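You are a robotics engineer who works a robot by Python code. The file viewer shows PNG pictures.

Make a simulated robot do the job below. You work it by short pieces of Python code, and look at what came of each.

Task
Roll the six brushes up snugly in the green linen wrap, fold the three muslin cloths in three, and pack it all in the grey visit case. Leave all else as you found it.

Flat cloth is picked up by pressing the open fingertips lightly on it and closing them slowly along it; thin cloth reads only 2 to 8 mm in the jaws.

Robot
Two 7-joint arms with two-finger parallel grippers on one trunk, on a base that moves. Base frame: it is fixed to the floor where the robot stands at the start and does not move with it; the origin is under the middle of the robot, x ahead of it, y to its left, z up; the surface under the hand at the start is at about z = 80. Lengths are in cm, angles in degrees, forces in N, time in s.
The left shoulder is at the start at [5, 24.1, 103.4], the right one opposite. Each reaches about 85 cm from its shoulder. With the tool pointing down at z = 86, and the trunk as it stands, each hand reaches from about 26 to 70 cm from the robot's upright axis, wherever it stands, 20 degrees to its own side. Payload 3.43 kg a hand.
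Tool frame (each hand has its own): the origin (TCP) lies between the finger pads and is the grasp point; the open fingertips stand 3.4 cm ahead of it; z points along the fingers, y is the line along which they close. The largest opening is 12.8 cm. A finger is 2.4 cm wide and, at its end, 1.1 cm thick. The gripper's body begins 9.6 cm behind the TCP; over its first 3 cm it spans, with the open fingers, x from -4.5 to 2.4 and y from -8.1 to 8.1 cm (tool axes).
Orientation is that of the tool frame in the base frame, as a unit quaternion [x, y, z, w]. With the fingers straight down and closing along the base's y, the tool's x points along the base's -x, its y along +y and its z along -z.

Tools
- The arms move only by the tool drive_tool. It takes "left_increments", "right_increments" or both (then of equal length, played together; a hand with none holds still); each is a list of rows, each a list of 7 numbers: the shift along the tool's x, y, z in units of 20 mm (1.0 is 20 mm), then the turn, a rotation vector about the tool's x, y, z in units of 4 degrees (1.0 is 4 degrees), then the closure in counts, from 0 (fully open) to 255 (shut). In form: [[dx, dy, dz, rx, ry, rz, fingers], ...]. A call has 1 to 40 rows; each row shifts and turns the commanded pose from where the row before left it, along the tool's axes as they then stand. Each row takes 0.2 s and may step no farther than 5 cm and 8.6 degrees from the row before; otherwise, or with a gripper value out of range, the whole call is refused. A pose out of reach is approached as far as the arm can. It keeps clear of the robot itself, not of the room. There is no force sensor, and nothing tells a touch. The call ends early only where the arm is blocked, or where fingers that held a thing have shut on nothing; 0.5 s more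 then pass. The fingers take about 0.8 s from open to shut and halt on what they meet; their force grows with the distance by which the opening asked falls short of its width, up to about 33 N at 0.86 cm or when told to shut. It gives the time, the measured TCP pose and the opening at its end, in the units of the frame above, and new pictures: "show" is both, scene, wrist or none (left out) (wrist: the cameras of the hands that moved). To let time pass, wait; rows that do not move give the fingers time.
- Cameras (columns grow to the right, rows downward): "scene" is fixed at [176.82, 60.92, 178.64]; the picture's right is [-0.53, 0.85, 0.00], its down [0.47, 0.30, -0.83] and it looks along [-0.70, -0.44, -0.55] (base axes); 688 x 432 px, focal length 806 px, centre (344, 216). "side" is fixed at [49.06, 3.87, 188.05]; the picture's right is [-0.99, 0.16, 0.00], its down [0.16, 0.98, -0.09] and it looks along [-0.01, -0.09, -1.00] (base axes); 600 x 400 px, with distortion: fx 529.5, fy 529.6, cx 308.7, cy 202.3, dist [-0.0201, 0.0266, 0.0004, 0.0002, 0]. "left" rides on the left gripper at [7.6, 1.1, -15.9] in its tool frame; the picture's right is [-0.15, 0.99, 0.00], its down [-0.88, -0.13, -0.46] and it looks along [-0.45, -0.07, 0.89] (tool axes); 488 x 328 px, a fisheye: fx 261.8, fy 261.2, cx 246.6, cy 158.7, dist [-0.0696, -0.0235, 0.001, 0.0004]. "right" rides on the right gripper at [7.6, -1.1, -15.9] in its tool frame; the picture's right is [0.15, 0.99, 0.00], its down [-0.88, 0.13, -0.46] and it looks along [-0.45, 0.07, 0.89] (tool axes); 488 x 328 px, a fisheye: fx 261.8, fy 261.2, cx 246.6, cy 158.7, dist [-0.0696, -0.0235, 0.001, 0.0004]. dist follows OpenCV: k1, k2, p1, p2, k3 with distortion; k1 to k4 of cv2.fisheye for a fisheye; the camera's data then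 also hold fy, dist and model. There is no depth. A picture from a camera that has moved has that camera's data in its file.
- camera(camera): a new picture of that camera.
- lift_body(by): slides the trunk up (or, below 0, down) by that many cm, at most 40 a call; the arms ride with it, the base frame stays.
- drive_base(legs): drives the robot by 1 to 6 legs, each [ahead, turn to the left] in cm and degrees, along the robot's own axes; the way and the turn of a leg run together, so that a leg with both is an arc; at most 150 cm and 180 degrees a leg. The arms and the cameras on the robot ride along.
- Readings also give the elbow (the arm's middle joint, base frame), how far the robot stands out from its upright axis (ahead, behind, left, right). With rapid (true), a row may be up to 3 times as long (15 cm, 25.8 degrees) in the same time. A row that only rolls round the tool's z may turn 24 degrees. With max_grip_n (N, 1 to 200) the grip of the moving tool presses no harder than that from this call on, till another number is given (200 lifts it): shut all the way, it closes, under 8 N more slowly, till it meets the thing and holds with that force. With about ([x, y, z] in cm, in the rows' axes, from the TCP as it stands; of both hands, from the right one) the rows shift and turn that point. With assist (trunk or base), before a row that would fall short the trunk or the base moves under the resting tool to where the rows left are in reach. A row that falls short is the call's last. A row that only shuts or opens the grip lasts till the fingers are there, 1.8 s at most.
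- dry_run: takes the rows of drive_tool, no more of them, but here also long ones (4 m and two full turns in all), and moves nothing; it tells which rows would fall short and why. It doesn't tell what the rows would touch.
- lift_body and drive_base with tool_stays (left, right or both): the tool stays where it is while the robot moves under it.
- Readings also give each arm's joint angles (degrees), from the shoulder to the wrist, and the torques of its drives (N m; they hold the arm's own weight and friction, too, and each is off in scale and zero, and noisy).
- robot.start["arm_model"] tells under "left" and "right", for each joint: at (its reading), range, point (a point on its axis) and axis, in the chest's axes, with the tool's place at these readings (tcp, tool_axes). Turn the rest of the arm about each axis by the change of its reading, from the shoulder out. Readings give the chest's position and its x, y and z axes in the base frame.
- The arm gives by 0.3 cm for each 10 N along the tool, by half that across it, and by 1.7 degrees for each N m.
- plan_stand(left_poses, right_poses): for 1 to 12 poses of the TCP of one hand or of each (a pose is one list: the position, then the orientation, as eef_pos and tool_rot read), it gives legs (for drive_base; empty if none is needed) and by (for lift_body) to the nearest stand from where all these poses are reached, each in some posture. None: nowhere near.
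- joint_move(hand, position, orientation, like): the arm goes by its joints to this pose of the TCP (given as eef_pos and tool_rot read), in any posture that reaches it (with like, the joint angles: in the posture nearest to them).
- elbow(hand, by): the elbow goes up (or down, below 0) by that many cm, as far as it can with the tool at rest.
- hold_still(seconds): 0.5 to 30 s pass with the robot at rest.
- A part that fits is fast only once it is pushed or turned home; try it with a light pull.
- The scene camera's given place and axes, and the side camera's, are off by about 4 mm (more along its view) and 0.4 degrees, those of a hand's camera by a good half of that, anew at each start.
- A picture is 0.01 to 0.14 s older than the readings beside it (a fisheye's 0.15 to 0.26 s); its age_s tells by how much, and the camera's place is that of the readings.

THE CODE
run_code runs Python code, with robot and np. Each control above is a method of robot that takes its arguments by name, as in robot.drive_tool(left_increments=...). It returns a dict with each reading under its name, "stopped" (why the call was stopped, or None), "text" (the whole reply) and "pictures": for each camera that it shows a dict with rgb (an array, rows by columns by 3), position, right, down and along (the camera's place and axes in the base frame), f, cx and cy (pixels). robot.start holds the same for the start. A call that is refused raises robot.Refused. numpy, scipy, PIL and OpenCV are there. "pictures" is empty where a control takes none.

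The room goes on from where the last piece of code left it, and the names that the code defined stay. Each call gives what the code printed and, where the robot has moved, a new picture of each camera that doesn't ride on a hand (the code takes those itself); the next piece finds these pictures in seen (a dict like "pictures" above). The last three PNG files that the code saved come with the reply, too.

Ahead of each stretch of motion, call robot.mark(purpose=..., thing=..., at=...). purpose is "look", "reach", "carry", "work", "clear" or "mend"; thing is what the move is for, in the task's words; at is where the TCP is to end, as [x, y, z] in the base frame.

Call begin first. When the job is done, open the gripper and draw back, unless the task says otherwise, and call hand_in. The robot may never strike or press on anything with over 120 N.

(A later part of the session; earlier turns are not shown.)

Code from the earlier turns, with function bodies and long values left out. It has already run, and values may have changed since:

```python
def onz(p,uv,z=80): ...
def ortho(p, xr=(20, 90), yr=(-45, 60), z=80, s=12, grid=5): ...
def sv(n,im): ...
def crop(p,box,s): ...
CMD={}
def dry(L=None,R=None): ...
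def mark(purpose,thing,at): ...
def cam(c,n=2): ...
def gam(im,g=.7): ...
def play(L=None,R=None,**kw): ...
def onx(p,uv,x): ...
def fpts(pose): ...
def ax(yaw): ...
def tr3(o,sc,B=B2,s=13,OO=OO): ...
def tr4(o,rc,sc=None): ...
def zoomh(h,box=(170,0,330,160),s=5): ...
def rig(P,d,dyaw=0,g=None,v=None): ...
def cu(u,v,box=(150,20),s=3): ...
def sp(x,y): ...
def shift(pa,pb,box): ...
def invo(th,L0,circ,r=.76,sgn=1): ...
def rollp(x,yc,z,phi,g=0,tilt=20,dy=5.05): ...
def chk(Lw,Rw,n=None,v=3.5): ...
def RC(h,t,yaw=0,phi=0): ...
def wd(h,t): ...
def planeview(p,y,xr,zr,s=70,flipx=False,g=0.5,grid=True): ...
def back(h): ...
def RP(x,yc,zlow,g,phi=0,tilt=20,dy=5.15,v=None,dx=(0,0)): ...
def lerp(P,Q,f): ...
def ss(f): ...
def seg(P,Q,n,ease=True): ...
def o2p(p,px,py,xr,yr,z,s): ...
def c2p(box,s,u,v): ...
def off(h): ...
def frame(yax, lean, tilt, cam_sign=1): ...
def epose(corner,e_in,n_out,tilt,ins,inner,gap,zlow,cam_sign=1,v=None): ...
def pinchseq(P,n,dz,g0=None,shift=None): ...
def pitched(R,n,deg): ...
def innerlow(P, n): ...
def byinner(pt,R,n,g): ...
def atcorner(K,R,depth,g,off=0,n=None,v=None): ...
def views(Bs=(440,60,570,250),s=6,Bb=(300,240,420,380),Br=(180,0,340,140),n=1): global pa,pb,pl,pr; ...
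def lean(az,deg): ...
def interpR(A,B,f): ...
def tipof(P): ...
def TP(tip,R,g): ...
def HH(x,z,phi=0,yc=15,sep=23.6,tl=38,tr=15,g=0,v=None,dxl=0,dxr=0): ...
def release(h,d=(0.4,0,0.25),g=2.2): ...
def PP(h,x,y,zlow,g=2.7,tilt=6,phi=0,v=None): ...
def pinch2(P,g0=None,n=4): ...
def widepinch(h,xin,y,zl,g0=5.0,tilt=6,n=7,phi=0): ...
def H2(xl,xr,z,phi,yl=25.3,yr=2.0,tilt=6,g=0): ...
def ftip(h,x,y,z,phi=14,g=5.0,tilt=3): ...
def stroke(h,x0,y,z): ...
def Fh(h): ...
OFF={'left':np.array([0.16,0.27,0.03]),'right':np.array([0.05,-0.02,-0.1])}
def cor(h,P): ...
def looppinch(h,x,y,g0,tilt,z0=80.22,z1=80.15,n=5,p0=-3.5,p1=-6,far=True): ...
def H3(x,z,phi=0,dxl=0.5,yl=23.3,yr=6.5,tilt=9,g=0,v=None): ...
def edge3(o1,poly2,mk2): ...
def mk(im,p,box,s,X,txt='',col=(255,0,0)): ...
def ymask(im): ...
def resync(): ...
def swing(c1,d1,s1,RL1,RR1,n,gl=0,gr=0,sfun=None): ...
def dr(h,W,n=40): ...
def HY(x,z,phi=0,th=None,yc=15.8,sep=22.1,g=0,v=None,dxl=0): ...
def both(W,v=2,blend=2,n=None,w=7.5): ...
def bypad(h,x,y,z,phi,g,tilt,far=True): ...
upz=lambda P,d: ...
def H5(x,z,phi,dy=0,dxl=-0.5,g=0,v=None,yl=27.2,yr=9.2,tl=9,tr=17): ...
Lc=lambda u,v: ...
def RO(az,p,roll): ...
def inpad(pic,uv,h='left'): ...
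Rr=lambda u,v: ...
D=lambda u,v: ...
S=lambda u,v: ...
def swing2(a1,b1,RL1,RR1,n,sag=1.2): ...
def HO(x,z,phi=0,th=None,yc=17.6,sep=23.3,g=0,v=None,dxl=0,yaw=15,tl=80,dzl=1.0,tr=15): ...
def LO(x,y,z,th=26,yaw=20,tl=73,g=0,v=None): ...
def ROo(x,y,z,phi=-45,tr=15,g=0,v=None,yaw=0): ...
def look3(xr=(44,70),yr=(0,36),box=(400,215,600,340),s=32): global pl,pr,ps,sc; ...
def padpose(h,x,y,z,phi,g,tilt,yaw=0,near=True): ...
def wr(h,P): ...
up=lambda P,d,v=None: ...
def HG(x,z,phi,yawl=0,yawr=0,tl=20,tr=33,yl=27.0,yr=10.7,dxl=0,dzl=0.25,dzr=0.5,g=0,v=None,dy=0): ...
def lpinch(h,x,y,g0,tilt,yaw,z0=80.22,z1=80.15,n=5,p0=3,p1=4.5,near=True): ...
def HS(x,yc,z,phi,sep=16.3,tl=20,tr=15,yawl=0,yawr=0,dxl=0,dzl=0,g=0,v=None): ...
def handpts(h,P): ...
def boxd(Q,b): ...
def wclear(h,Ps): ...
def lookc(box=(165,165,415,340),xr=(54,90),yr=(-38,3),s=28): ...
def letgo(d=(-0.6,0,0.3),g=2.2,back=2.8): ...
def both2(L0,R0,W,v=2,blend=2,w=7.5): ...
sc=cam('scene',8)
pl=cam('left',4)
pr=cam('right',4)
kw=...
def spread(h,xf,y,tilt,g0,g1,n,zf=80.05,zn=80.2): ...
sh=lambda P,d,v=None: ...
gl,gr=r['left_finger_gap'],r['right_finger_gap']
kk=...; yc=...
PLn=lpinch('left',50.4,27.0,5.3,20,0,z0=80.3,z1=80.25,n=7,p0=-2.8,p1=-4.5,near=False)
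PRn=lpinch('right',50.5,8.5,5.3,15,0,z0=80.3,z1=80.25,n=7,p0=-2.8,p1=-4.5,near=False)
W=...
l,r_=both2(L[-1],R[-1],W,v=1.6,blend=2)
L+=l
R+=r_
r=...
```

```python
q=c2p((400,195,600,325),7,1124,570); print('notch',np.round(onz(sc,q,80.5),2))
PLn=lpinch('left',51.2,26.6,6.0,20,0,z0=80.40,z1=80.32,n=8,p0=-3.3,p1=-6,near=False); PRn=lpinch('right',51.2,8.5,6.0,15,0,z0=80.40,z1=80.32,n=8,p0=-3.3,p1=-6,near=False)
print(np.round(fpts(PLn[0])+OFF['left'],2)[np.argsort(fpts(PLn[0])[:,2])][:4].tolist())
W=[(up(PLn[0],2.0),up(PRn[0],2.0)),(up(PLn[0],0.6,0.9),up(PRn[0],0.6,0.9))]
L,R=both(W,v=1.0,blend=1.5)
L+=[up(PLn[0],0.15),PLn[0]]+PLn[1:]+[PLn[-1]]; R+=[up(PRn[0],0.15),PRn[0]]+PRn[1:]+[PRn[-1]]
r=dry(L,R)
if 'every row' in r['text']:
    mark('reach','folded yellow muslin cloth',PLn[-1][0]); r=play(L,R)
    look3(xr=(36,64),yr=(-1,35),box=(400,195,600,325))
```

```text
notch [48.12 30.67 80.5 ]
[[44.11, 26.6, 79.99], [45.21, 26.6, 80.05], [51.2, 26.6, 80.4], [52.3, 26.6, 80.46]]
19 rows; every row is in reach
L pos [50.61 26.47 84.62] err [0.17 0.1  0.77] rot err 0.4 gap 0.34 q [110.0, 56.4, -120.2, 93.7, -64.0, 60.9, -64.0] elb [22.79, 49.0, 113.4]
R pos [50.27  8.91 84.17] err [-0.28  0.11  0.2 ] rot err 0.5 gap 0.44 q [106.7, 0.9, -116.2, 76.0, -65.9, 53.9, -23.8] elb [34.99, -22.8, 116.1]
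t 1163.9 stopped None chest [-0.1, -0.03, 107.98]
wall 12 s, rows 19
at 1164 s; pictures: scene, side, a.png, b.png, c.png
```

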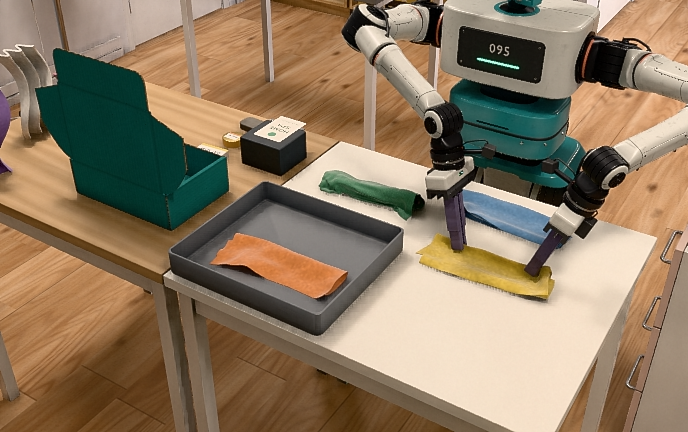

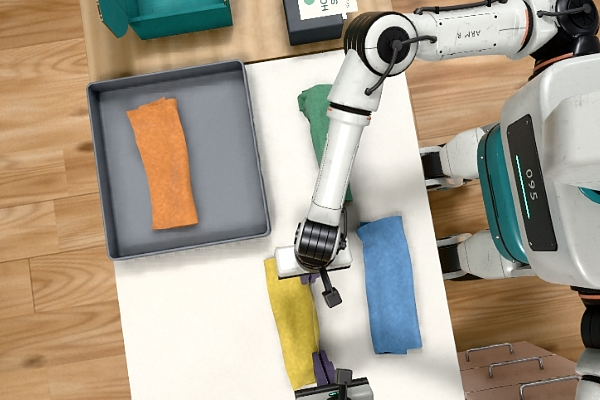

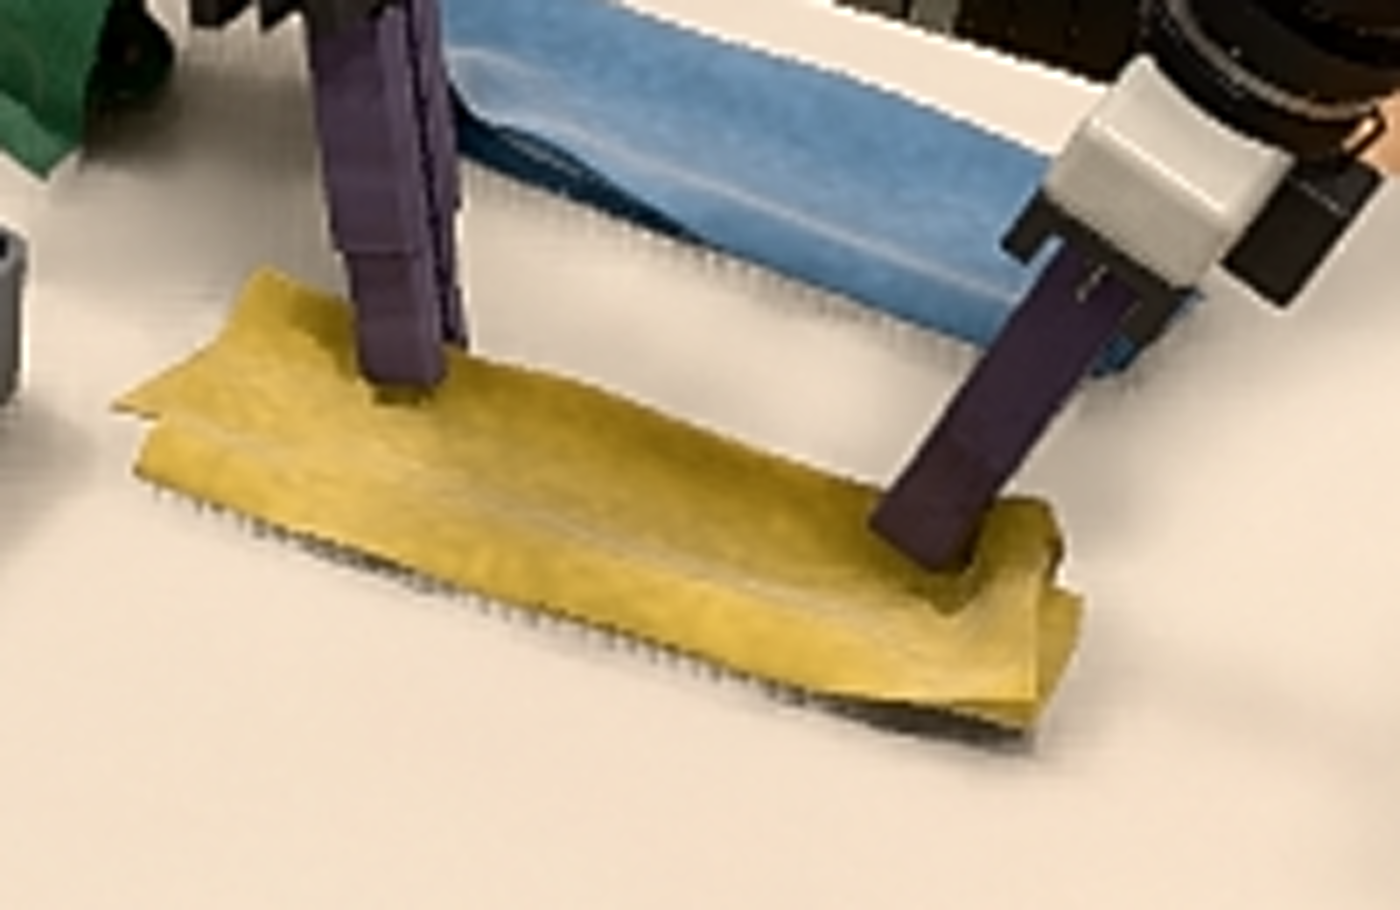

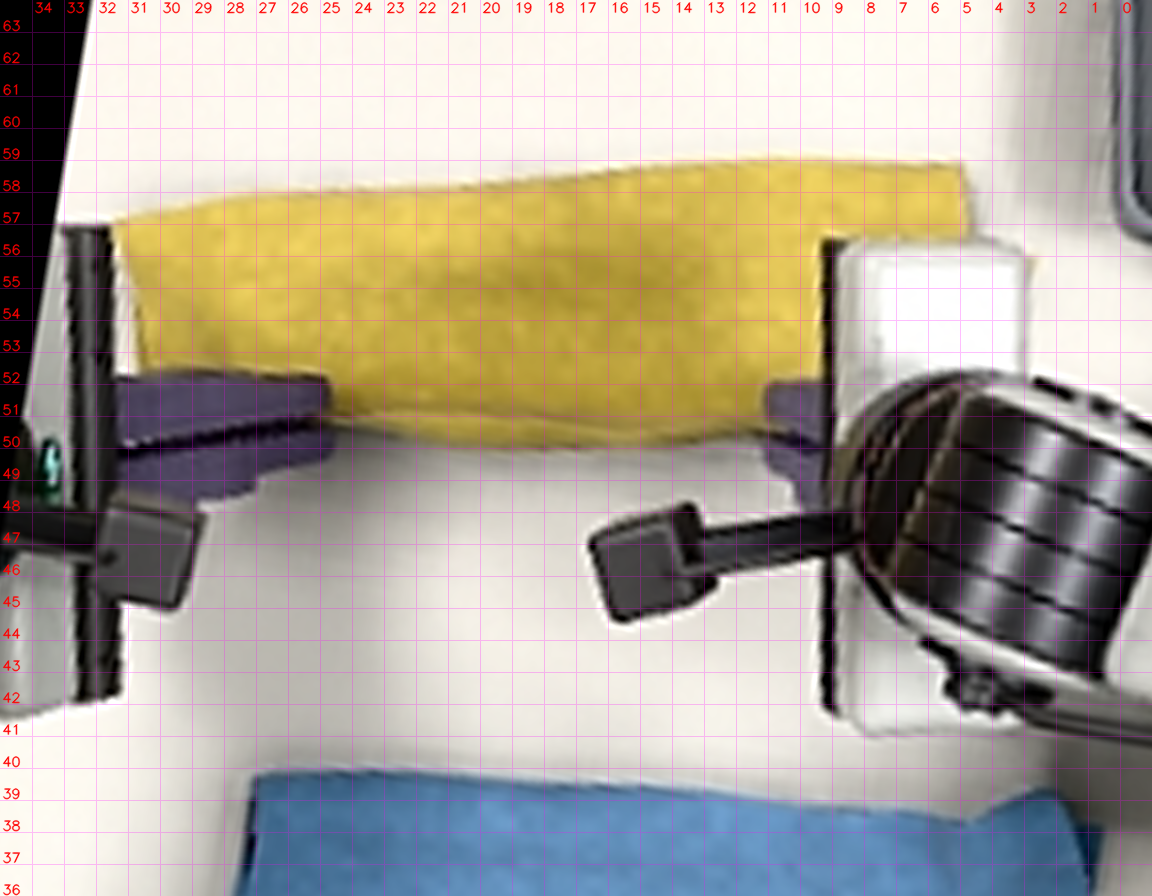

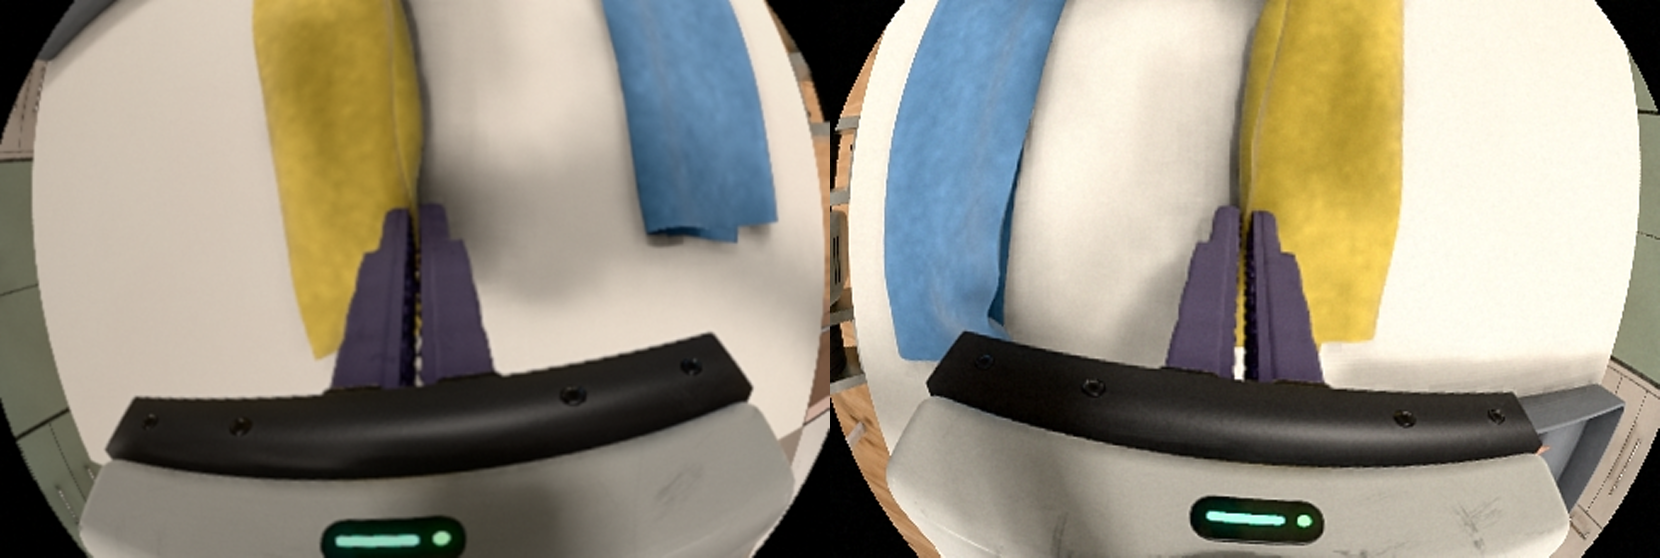

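```python
tL=tipof(CMD['left'])+OFF['left']; tR=tipof(CMD['right'])+OFF['right']
yc=(tL[1]+tR[1])/2; sep=tL[1]-tR[1]; kk=dict(sep=sep+0.1); print(tL,tR,yc,sep)
W=[HS(51.6,yc,83.5,-6,v=0.9,**kk),HS(53.0,yc,87.0,-9,v=1.1,**kk),HS(53.8,yc,90.5,-12,v=1.1,**kk)]
L,R=both(W,v=1.2,blend=2)
r=dry(L,R)
if 'every row' in r['text']:
    mark('carry','folded yellow muslin cloth',L[-1][0]); r=play(L,R)
    look3(xr=(36,64),yr=(-1,35),box=(400,175,600,315))
```

```text
[50.93 25.47 80.7 ] [50.94  9.66 80.61] 17.565739923301898 15.813257863510028
12 rows; every row is in reach
L pos [53.02 26.51 93.68] err [0.04 0.09 0.08] rot err 0.6 gap 0.25 q [118.6, 55.8, -116.6, 91.4, -62.2, 67.6, -63.4] elb [22.0, 48.7, 116.2]
R pos [52.88  8.8  93.75] err [-0.19  0.05 -0.06] rot err 0.3 gap 0.21 q [115.8, 1.5, -112.3, 73.4, -63.1, 60.0, -26.3] elb [33.3, -23.1, 120.8]
t 1166.8 stopped None chest [0.01, -0.0, 107.95]
wall 14 s, rows 12
at 1167 s; pictures: scene, side, a.png, b.png, c.png
```

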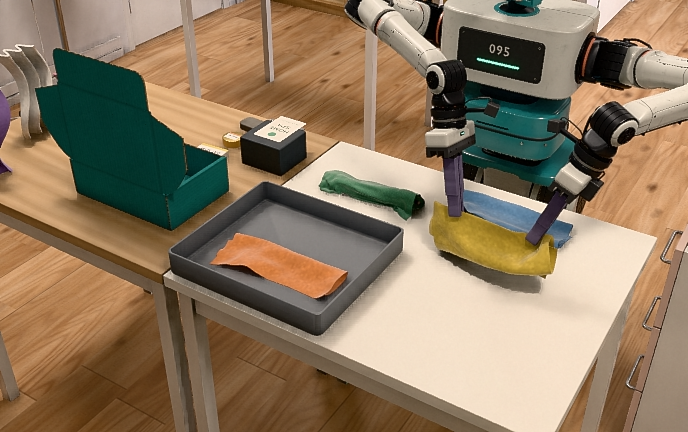

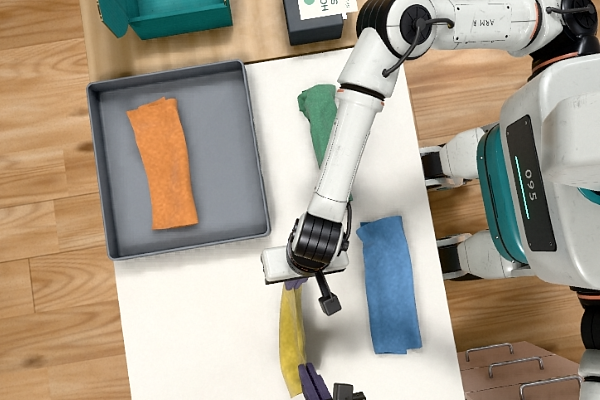

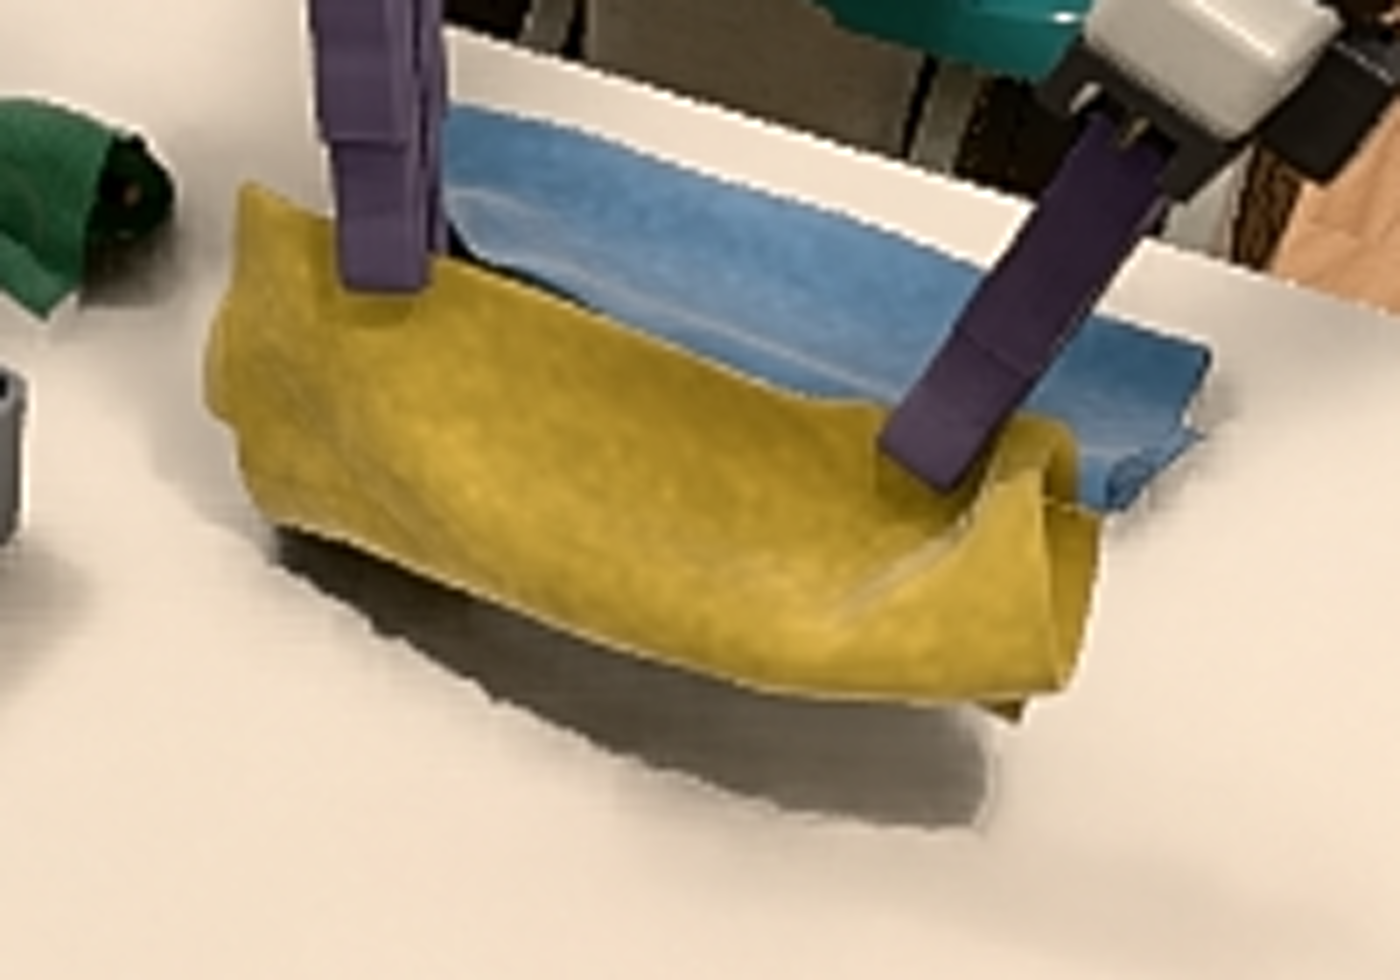

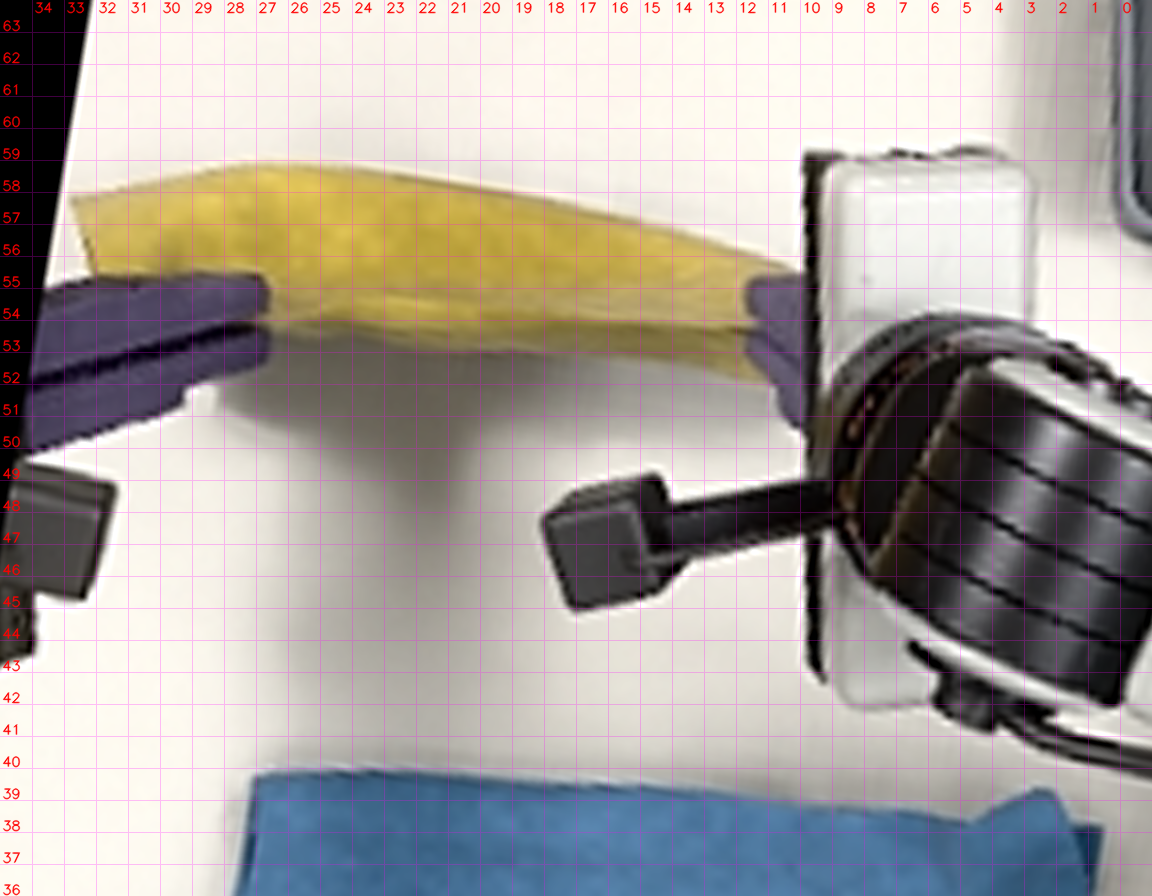

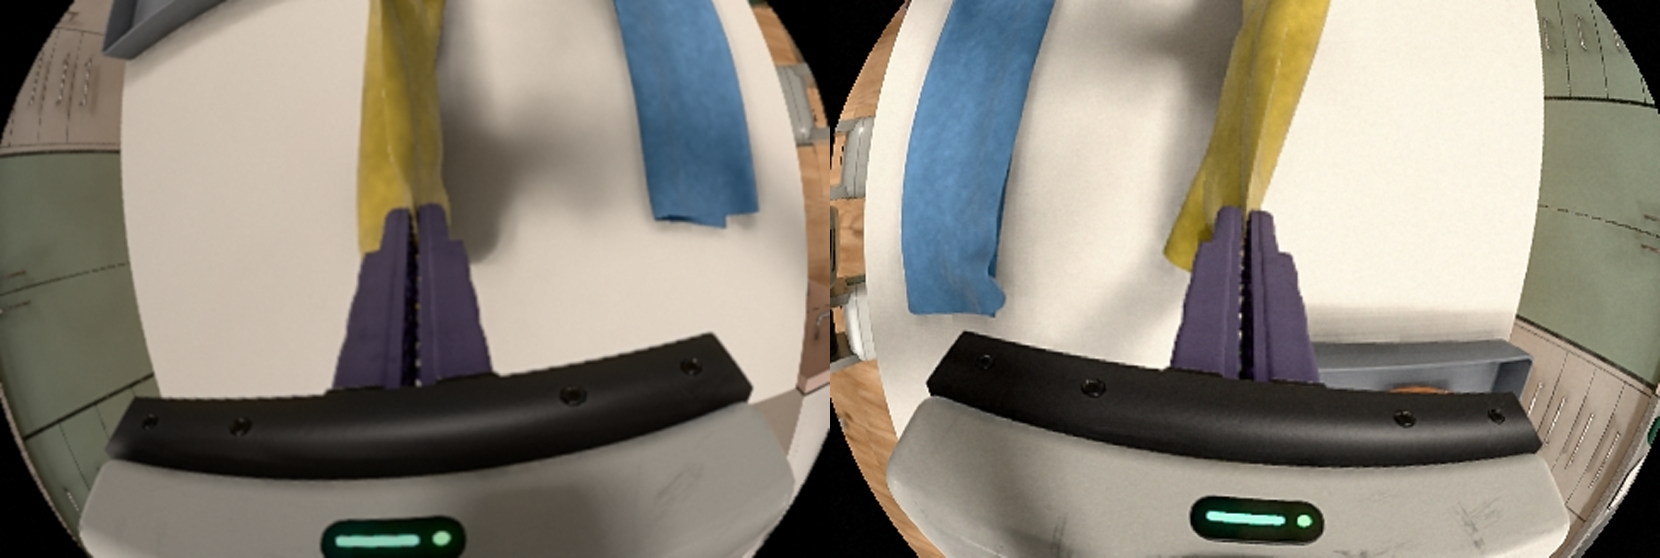

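```python
box=(400,175,600,315)
sc=cam('scene',8)
for nm,(u,v),x in [('loopR',(275,528),52),('loop10',(400,560),54.5),('loop17',(600,635),56.8),('loop24',(780,690),58),('loopL',(1060,690),57.2),('OFL',(1020,722),54),('IFL',(1100,515),53),('topR',(248,182),53.5),('topL',(1060,425),53),('OFR',(208,400),52.5)]:
    q=c2p(box,7,u,v); print(nm,np.round(onx(sc,q,x),2))
sv('a.png',gam(crop(sc,(415,185,575,290),9),0.75))
sv('b.png',np.hstack([gam(crop(pl,(170,0,350,200),4),0.8),gam(crop(pr,(150,0,330,200),4),0.8)]))
```

```text
loopR [52.    6.03 79.65]
loop10 [54.5  11.1  82.02]
loop17 [56.8  18.16 83.66]
loop24 [58.   23.83 84.86]
loopL [57.2  31.06 87.32]
OFL [54.   29.35 83.42]
IFL [53.   30.22 90.12]
topR [53.5   4.97 92.31]
topL [53.   28.75 92.5 ]
OFR [52.5   3.78 83.74]
at 1167 s; pictures: a.png, b.png
```

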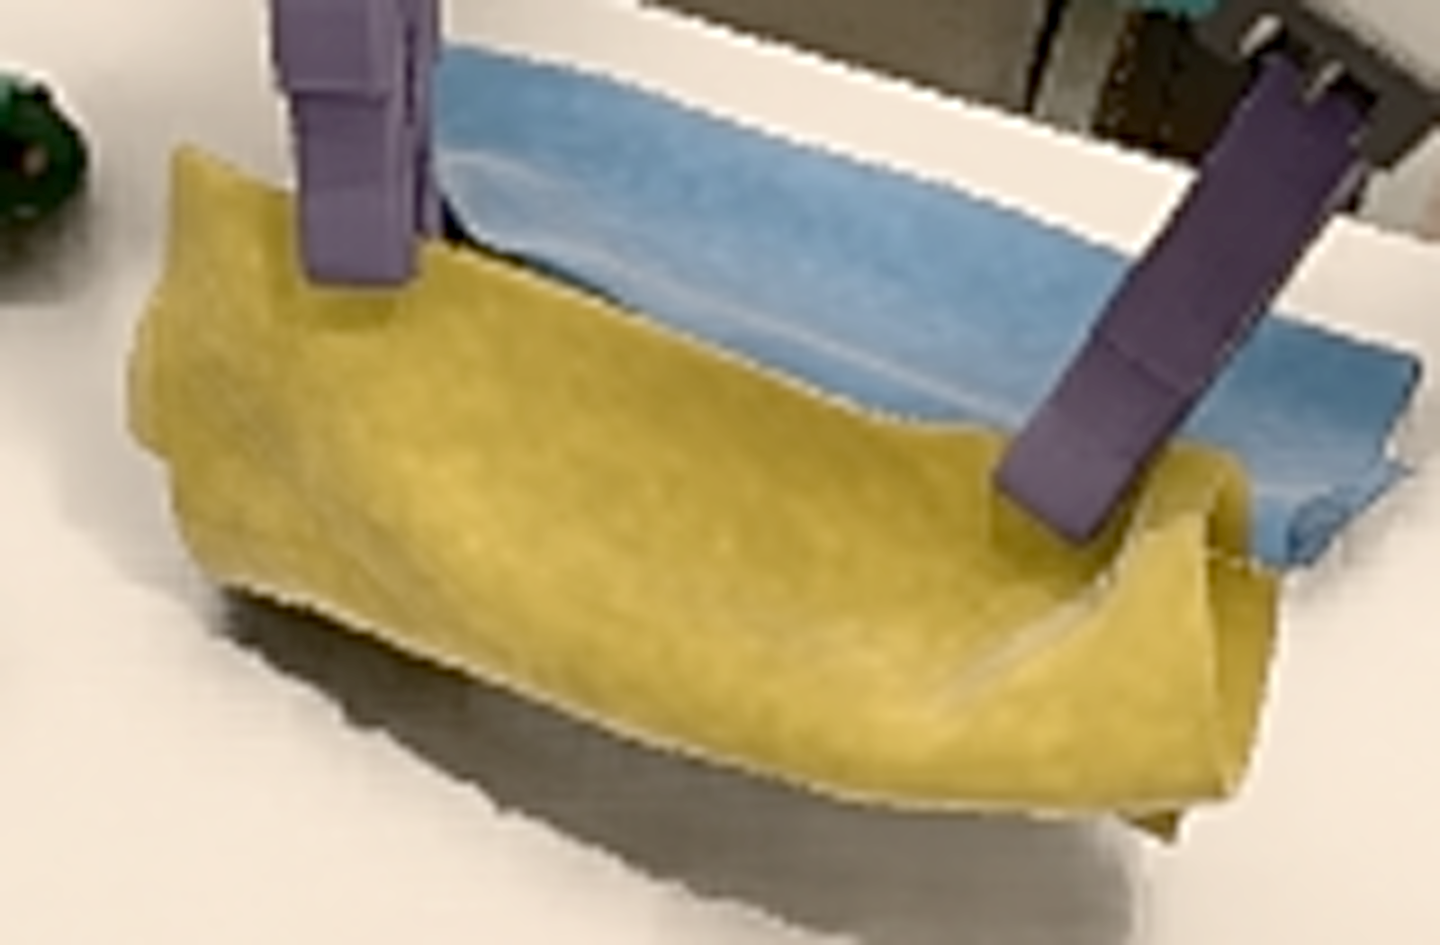

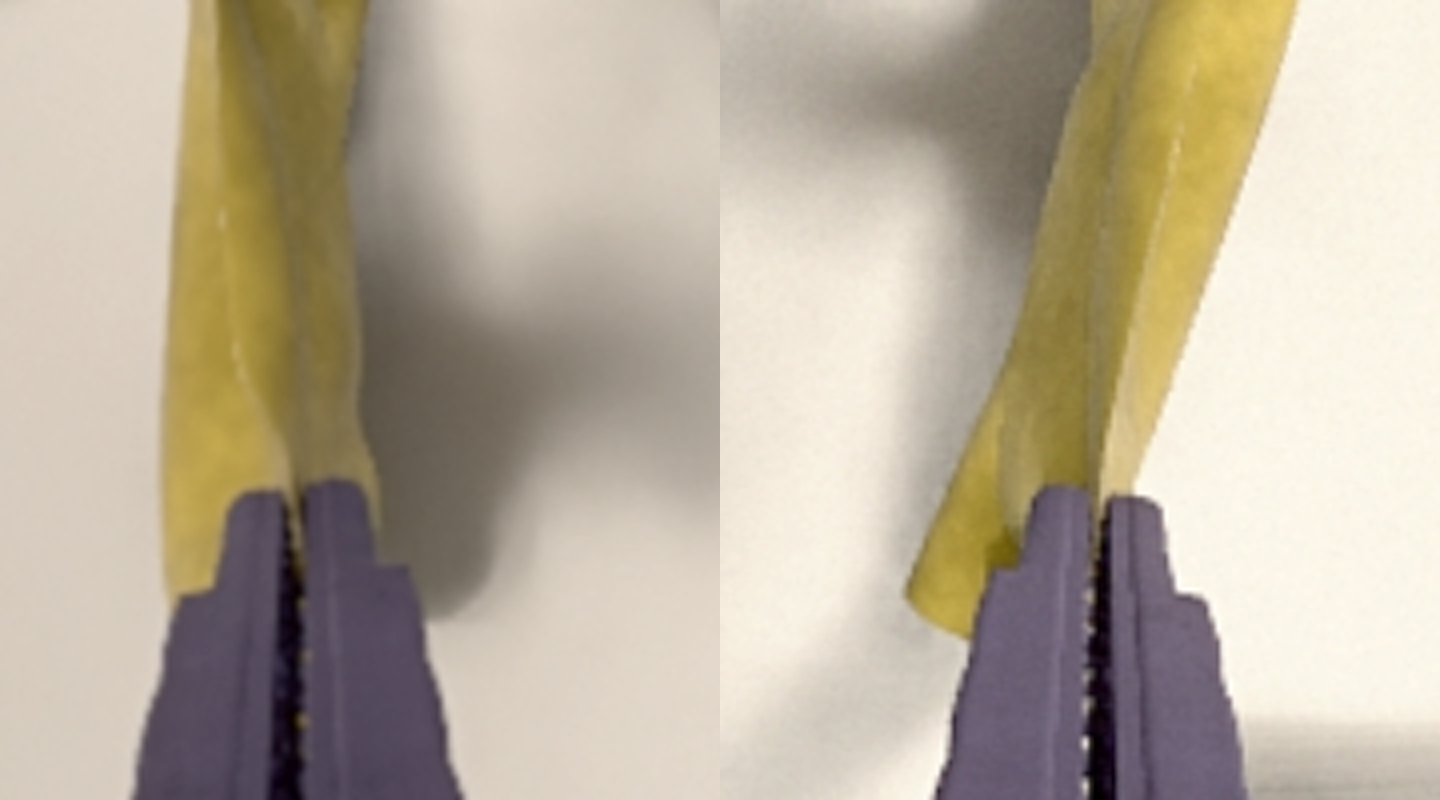

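```python
W=[HS(52.8,yc,87.6,-13,**kk),HS(50.0,yc,84.6,-14,**kk),HS(47.6,yc,82.2,-12,**kk),HS(46.7,yc,81.15,-9,v=0.8,**kk)]
L,R=both(W,v=1.4,blend=2)
r=dry(L,R)
if 'every row' in r['text']:
    mark('mend','yellow muslin cloth: free the inner flap',L[-1][0]); r=play(L,R)
    look3(xr=(36,64),yr=(-1,35),box=(400,195,600,325))
```

```text
12 rows; every row is in reach
L pos [46.14 26.57 84.74] err [0.1  0.15 0.46] rot err 0.5 gap 0.27 q [114.4, 65.5, -122.8, 108.1, -72.0, 57.8, -57.3] elb [18.6, 51.6, 113.0]
R pos [45.99  8.89 84.61] err [-0.15  0.14  0.12] rot err 0.2 gap 0.21 q [112.8, 1.9, -118.7, 89.7, -71.3, 48.0, -11.2] elb [34.0, -23.4, 119.2]
t 1170.0 stopped None chest [-0.04, -0.03, 108.03]
wall 11 s, rows 12
at 1170 s; pictures: scene, side, a.png, b.png, c.png
```

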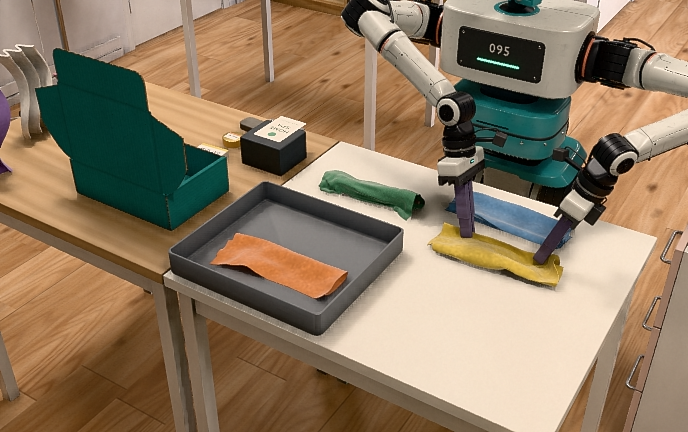

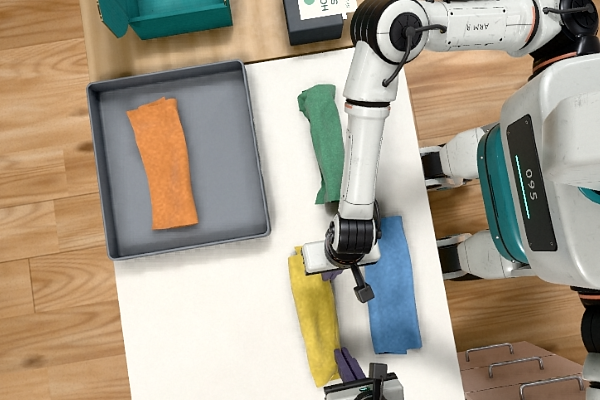

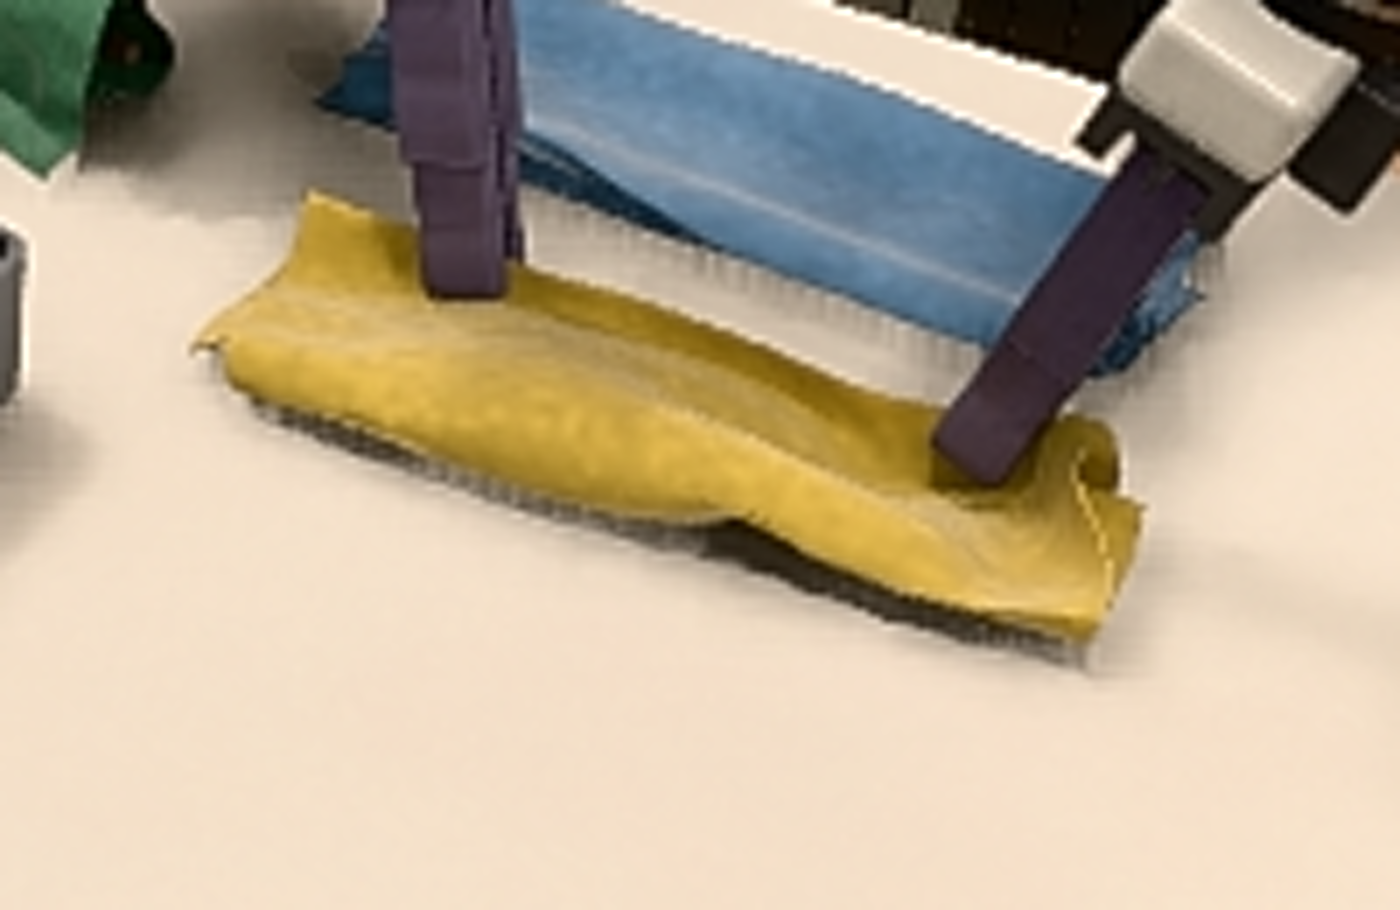

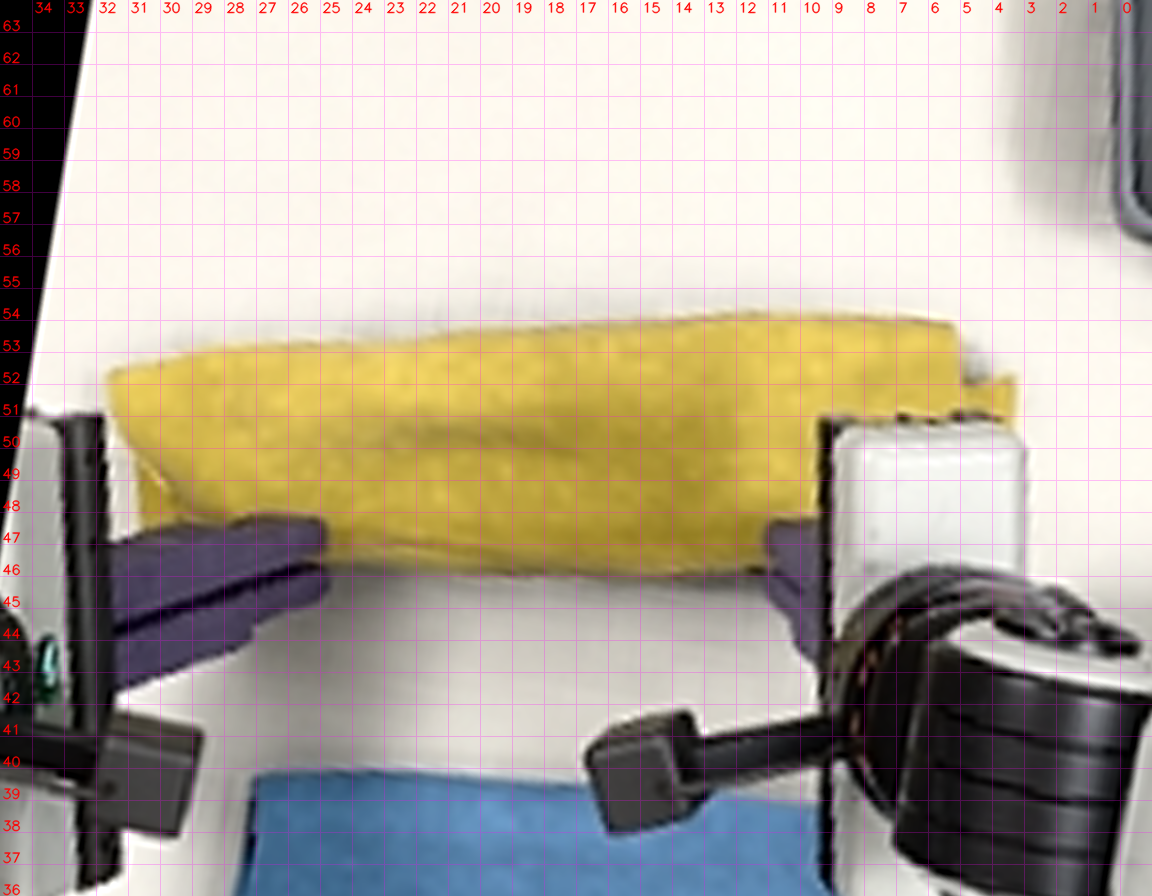

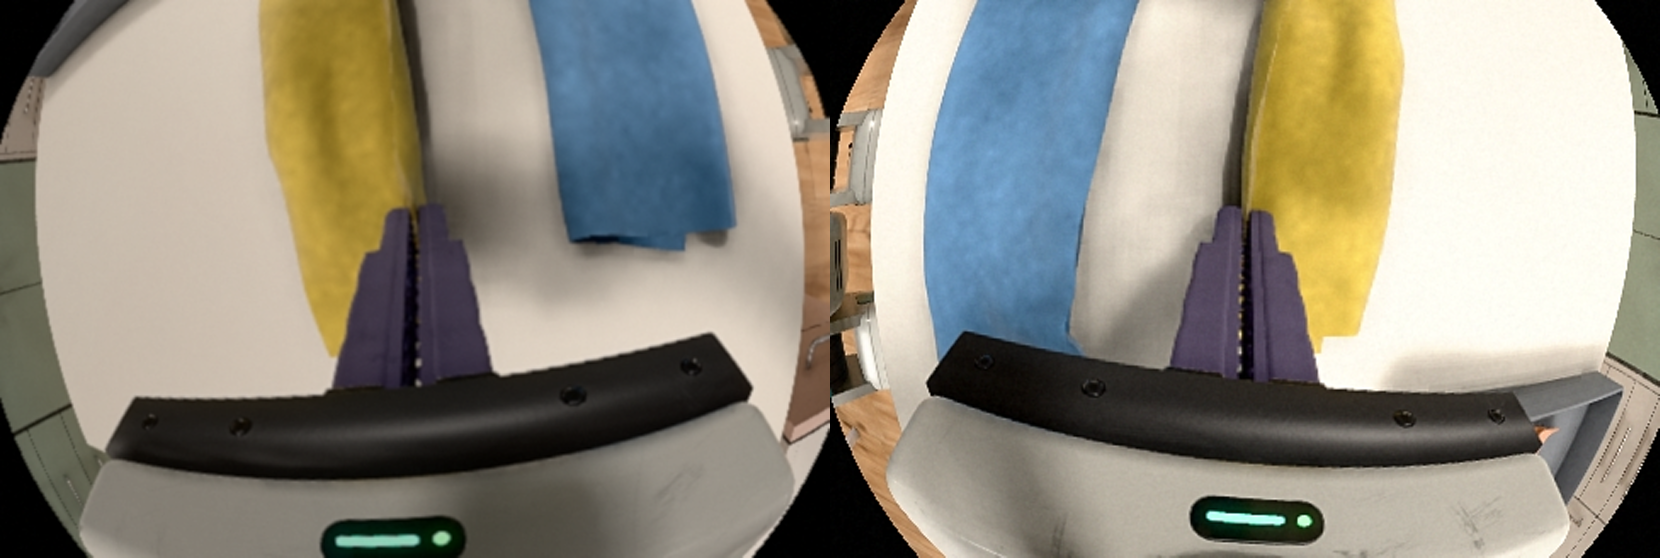

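```python
P=CMD['left']
L=[(P[0]+np.array([0,0,0.35]),P[1],1.3),(P[0]+np.array([0,0,0.45]),P[1],1.3),(P[0]+np.array([-0.1,0,0.7]),P[1],1.3),(P[0]+np.array([-0.2,0,0.92]),P[1],1.3),(P[0]+np.array([-0.2,0,0.92]),P[1],0),(P[0]+np.array([-0.2,0,0.92]),P[1],0)]
mark('mend','yellow muslin cloth: free the inner flap',L[-1][0]); r=play(L,None)
look3(xr=(36,64),yr=(-1,35),box=(400,195,600,325))
```

```text
L pos [45.77 26.59 85.34] err [-0.07  0.17  0.14] rot err 0.3 gap 0.21 q [115.2, 65.8, -122.3, 108.5, -71.5, 59.5, -56.8] elb [18.4, 51.7, 113.1]
R pos [46.    8.9  84.61] err [-0.14  0.15  0.12] rot err 0.2 gap 0.21 q [112.8, 2.0, -118.6, 89.7, -71.2, 48.1, -11.2] elb [34.0, -23.4, 119.2]
t 1172.0 stopped None chest [-0.01, 0.0, 108.02]
wall 7 s, rows 6
at 1172 s; pictures: scene, side, a.png, b.png, c.png
```

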